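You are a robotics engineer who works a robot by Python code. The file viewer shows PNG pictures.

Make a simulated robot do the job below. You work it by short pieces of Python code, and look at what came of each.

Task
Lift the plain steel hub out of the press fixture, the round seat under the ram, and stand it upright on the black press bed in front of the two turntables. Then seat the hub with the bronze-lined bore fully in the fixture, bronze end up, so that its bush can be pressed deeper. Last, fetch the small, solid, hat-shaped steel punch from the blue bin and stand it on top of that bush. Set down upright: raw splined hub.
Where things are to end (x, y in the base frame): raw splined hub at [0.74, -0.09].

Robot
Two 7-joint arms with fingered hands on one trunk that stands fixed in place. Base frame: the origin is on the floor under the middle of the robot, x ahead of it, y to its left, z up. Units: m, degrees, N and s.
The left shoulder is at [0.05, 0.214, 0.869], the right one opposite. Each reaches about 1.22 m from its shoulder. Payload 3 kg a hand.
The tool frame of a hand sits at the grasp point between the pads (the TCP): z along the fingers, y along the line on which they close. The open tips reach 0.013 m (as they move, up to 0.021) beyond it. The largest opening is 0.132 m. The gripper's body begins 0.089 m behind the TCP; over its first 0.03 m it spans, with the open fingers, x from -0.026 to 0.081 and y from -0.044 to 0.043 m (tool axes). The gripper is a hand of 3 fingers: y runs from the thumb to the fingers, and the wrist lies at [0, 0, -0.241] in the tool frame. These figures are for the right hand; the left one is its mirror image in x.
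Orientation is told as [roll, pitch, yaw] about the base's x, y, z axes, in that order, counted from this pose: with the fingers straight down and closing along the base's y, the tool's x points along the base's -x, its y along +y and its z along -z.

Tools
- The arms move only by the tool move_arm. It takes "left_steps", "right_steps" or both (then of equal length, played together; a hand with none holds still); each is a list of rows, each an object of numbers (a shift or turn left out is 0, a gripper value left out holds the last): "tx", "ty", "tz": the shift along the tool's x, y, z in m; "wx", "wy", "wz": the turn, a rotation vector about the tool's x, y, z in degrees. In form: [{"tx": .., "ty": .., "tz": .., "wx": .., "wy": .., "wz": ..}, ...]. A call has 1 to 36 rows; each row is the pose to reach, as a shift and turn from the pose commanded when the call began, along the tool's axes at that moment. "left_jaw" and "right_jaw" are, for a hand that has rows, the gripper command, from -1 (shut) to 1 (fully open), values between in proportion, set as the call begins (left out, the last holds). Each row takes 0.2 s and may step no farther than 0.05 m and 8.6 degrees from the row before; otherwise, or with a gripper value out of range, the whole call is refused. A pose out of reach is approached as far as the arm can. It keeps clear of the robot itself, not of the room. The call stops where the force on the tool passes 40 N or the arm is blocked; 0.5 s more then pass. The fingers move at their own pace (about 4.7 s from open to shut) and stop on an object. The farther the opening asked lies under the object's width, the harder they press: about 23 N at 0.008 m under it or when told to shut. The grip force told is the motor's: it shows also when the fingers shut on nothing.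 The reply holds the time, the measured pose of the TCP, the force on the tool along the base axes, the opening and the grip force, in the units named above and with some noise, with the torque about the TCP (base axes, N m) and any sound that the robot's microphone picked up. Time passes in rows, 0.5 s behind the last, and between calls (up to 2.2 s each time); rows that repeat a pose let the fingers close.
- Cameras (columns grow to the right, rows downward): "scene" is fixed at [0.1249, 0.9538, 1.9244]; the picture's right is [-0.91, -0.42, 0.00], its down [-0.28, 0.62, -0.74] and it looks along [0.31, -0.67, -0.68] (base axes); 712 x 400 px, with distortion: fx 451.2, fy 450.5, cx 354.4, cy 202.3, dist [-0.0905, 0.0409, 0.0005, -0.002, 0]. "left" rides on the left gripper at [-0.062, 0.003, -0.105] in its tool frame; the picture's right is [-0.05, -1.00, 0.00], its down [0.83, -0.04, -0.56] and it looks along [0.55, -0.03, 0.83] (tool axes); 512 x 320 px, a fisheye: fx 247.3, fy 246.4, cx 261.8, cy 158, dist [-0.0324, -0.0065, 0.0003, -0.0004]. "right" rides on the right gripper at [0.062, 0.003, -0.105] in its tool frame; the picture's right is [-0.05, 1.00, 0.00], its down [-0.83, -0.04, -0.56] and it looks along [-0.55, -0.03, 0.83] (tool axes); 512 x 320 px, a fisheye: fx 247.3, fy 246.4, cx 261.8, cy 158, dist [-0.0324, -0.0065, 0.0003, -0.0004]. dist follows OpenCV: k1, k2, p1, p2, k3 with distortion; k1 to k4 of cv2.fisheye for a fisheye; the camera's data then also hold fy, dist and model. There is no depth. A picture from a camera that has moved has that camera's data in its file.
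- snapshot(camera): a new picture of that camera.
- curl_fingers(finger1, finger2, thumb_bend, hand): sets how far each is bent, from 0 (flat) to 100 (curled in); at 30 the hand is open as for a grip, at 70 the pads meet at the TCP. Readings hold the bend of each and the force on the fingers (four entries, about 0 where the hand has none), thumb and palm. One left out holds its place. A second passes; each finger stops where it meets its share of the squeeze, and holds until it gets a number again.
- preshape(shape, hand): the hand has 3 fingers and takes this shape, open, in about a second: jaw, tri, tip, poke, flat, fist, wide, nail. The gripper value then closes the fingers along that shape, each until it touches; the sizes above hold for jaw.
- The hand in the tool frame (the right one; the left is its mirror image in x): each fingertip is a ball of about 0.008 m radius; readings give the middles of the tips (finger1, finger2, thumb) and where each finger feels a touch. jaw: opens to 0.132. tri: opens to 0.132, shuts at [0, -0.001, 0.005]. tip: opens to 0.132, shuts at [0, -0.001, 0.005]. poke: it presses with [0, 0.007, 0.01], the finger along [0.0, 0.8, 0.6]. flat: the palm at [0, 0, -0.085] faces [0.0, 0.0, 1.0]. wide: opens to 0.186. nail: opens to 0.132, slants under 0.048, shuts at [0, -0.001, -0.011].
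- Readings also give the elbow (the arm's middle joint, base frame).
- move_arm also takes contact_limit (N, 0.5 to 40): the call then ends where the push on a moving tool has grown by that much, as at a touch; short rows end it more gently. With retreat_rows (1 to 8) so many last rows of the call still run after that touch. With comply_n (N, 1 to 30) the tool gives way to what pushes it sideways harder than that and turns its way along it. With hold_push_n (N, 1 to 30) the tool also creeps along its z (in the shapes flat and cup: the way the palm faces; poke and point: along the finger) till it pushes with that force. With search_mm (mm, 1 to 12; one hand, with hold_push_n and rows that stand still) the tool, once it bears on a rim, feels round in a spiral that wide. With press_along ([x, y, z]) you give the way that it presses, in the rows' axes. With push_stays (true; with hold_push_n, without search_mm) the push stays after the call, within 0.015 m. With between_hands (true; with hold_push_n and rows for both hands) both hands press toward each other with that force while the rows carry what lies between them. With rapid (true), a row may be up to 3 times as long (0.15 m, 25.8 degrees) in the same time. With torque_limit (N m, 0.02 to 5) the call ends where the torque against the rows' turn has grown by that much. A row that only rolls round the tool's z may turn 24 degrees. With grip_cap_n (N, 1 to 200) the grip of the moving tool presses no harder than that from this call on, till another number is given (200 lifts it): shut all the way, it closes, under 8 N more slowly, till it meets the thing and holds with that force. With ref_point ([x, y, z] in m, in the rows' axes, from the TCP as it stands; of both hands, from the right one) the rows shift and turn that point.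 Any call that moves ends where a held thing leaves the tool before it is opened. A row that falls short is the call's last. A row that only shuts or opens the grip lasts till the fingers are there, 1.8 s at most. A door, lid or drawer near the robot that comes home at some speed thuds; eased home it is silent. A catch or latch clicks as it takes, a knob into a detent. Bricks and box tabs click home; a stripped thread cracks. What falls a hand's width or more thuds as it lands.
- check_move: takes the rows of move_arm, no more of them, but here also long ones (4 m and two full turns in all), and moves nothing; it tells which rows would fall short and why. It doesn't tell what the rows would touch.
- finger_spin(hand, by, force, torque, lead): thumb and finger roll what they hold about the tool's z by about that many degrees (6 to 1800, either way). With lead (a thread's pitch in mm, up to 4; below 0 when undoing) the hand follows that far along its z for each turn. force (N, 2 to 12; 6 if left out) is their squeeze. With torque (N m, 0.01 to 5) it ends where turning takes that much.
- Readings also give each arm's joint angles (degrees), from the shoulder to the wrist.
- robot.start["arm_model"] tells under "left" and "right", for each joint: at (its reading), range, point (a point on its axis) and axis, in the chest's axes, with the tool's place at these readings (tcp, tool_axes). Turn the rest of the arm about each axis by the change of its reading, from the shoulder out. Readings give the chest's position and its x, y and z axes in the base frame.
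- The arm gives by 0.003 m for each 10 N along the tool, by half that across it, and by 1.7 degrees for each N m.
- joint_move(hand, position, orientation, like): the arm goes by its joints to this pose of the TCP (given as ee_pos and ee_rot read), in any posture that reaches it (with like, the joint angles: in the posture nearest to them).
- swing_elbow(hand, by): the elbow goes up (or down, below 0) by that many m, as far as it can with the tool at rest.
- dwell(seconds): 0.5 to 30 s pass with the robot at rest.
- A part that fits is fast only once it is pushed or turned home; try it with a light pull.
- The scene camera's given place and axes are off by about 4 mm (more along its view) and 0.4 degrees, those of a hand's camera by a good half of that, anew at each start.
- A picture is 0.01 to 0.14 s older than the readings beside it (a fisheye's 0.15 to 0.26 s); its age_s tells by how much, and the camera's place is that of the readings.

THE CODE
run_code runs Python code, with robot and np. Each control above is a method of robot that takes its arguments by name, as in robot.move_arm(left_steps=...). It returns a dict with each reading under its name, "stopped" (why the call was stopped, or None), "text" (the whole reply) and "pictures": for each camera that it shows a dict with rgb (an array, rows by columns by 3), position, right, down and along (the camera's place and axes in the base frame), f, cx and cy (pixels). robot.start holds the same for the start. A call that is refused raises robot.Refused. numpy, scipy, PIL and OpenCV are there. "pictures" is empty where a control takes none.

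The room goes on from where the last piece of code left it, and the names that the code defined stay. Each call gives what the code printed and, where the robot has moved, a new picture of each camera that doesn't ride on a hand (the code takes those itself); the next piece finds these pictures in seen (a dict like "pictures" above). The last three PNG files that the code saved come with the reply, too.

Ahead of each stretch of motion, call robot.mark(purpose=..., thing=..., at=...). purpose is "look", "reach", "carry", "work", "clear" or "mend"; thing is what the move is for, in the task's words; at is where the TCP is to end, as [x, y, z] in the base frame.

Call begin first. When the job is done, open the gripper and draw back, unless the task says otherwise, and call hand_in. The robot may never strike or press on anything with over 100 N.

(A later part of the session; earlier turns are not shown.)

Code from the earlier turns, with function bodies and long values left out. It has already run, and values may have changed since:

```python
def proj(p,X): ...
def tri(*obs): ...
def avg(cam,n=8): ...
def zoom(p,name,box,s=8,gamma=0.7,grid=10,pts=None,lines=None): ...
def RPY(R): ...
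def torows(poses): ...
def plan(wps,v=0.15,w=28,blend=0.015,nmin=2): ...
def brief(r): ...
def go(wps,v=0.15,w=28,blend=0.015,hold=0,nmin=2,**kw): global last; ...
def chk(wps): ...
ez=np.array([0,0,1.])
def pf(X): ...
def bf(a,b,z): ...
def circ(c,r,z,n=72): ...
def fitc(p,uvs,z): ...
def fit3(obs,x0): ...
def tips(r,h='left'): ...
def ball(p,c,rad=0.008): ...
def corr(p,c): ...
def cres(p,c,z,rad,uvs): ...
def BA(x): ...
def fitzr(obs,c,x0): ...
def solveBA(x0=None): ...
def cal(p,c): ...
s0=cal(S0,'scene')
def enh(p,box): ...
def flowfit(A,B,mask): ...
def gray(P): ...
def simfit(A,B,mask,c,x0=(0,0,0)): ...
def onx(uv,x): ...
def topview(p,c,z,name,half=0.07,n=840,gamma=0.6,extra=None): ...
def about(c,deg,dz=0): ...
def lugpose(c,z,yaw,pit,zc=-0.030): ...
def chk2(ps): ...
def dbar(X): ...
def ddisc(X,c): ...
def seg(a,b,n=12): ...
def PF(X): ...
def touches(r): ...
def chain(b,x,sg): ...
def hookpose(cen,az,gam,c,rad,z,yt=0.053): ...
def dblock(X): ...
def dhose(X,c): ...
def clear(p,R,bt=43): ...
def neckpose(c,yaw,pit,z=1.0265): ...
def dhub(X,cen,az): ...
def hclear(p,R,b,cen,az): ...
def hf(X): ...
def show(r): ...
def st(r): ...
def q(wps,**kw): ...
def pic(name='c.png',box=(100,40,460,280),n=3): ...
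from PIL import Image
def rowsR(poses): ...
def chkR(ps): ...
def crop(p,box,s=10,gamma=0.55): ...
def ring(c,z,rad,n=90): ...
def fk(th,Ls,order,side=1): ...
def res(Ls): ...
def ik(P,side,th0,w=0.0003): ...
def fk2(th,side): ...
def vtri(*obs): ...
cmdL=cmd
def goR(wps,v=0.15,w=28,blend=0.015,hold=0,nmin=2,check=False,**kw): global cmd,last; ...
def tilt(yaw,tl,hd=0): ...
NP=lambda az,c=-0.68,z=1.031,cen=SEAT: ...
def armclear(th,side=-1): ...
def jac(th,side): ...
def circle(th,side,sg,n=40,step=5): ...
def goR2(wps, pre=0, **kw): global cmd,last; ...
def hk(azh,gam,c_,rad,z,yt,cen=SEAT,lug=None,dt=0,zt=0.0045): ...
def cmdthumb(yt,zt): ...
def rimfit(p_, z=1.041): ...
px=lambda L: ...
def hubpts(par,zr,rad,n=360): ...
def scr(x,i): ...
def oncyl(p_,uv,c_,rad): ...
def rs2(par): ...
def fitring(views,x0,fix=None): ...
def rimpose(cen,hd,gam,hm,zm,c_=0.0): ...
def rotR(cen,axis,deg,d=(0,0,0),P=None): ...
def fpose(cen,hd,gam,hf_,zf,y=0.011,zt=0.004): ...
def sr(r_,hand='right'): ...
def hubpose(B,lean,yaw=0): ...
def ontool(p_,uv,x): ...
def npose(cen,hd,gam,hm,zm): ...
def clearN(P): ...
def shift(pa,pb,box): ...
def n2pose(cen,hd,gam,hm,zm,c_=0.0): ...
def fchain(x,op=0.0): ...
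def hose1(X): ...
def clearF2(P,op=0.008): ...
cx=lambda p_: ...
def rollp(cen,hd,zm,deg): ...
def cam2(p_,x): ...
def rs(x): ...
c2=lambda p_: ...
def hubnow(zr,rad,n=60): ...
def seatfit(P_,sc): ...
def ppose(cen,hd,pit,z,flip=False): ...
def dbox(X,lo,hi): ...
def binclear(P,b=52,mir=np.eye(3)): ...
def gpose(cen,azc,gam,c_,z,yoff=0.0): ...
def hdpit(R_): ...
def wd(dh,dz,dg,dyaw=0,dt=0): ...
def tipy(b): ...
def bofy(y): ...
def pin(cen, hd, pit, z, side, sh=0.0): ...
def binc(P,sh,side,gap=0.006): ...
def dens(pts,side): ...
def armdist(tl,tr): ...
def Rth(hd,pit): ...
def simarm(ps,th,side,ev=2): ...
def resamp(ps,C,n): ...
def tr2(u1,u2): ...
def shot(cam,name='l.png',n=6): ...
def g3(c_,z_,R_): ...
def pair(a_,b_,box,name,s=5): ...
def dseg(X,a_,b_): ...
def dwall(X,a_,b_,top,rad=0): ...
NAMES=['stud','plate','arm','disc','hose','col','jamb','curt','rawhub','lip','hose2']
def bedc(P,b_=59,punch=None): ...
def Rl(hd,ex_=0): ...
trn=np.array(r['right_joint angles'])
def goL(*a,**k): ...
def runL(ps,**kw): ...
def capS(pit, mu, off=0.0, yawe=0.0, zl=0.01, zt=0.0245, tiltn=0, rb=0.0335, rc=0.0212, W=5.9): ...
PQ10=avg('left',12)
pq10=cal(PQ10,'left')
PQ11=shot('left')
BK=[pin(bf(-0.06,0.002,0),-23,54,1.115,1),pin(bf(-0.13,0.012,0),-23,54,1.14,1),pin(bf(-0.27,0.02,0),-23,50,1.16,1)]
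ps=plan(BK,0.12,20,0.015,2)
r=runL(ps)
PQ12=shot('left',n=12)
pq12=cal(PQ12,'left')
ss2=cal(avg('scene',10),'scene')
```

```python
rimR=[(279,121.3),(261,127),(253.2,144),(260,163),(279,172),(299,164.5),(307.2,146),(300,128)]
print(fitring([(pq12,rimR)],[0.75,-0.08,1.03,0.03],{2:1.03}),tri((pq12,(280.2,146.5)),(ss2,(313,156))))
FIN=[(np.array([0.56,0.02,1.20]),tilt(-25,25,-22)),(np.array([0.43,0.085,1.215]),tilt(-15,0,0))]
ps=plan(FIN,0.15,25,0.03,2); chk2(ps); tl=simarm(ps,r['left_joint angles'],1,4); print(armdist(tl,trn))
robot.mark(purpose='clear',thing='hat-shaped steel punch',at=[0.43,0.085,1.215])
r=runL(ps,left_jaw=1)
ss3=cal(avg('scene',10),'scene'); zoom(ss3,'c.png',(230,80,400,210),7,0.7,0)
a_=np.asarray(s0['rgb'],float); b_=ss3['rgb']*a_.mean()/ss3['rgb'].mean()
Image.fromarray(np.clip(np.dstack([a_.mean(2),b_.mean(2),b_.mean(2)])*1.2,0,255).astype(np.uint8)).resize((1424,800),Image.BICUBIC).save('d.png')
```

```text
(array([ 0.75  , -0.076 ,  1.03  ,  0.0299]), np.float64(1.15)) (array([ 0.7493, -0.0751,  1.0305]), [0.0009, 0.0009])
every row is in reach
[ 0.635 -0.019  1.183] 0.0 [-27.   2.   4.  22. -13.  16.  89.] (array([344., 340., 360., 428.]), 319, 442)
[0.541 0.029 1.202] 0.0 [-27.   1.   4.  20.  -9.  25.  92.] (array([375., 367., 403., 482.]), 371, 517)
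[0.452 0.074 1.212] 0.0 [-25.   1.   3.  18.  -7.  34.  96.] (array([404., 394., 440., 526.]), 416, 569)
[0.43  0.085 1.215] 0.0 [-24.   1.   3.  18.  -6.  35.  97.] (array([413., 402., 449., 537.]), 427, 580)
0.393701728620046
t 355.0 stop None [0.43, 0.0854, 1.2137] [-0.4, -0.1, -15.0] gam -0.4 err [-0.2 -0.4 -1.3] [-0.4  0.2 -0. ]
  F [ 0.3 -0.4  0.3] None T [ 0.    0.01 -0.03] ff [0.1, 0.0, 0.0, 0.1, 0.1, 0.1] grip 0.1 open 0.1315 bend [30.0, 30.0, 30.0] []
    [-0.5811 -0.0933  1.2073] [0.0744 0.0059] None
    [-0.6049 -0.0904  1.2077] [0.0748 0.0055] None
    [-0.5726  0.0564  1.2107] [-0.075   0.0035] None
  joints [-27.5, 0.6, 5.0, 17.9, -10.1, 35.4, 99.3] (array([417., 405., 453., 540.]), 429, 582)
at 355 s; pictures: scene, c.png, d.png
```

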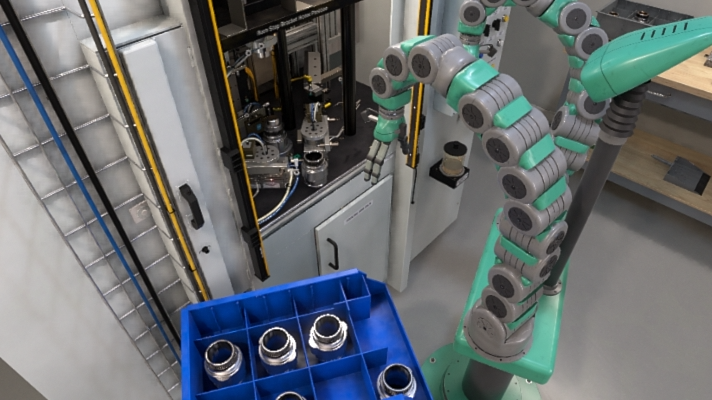

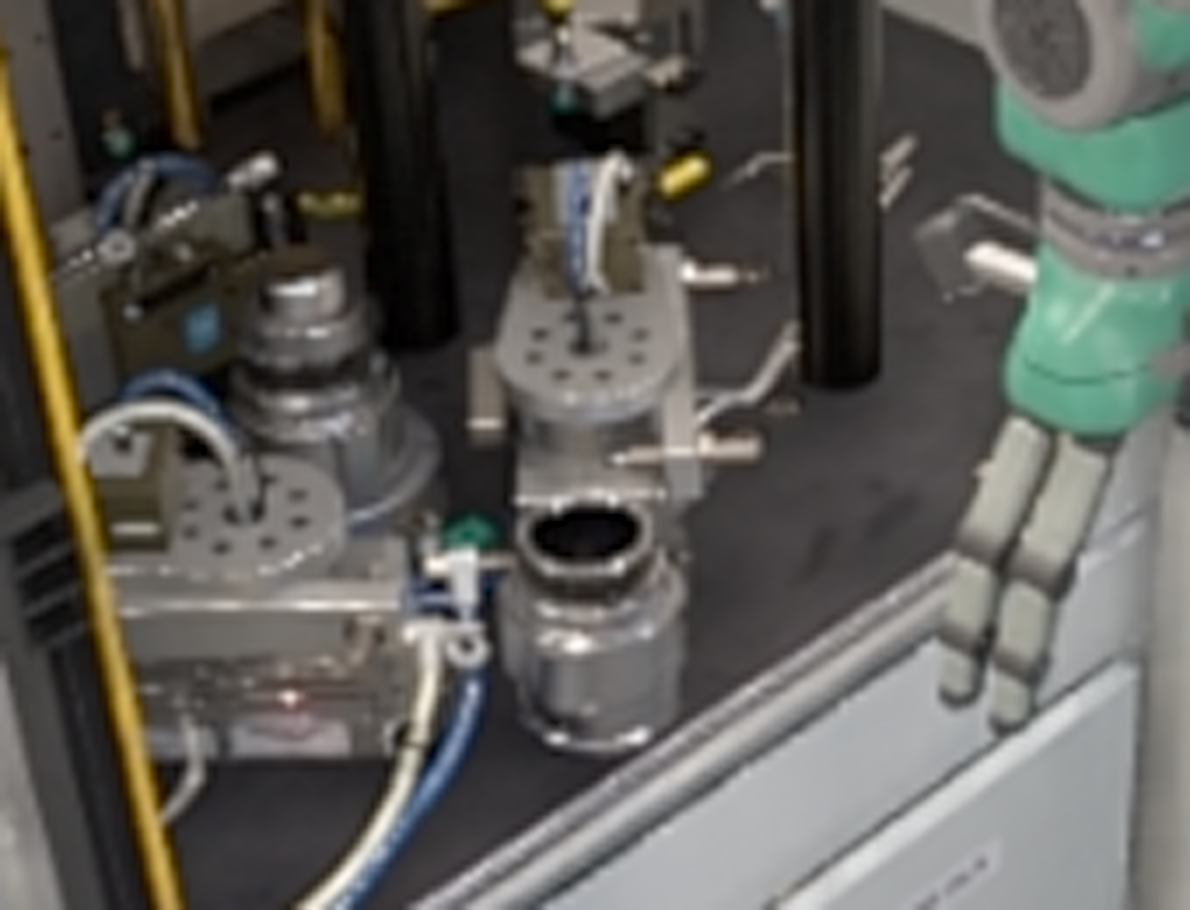

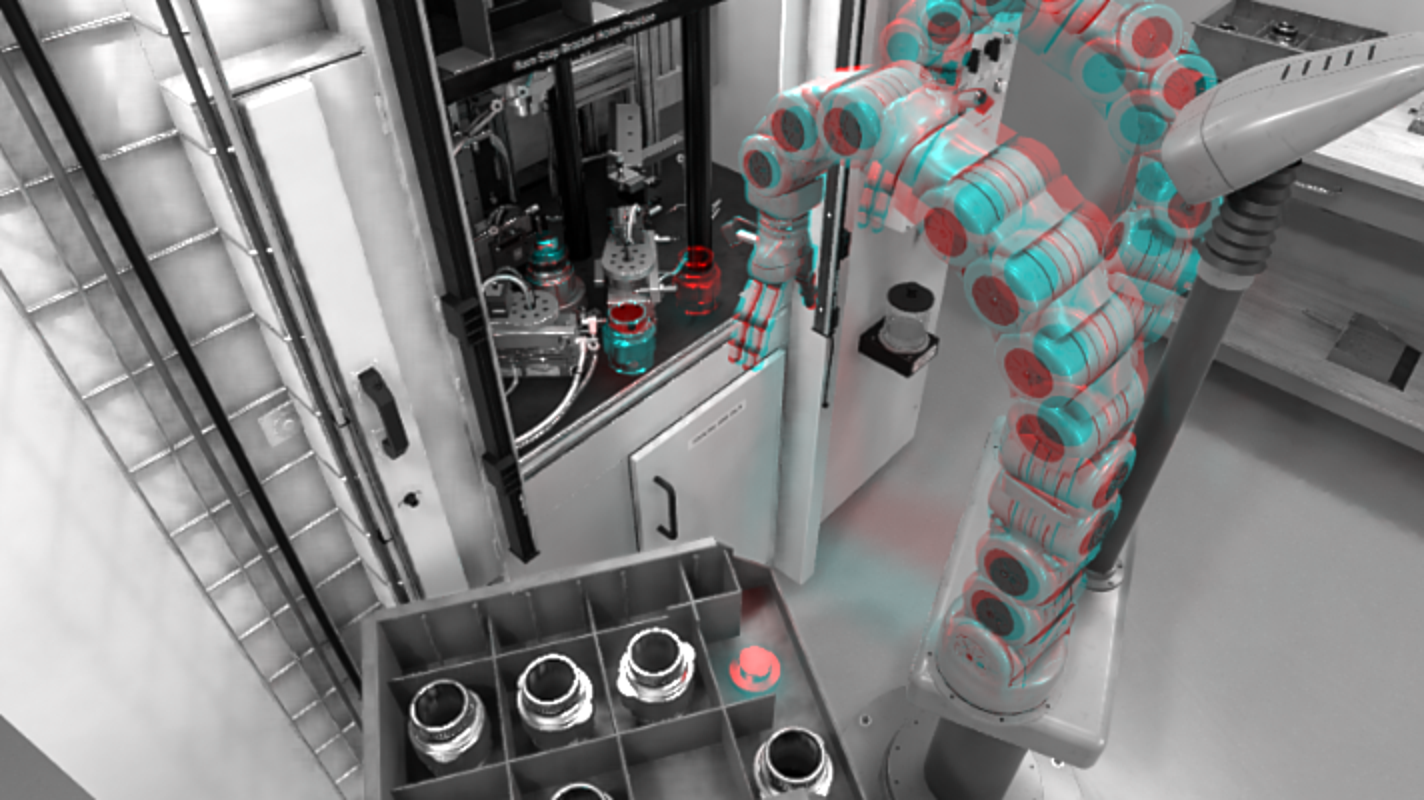

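Request:
hand_in()

```text
Handed in.
```

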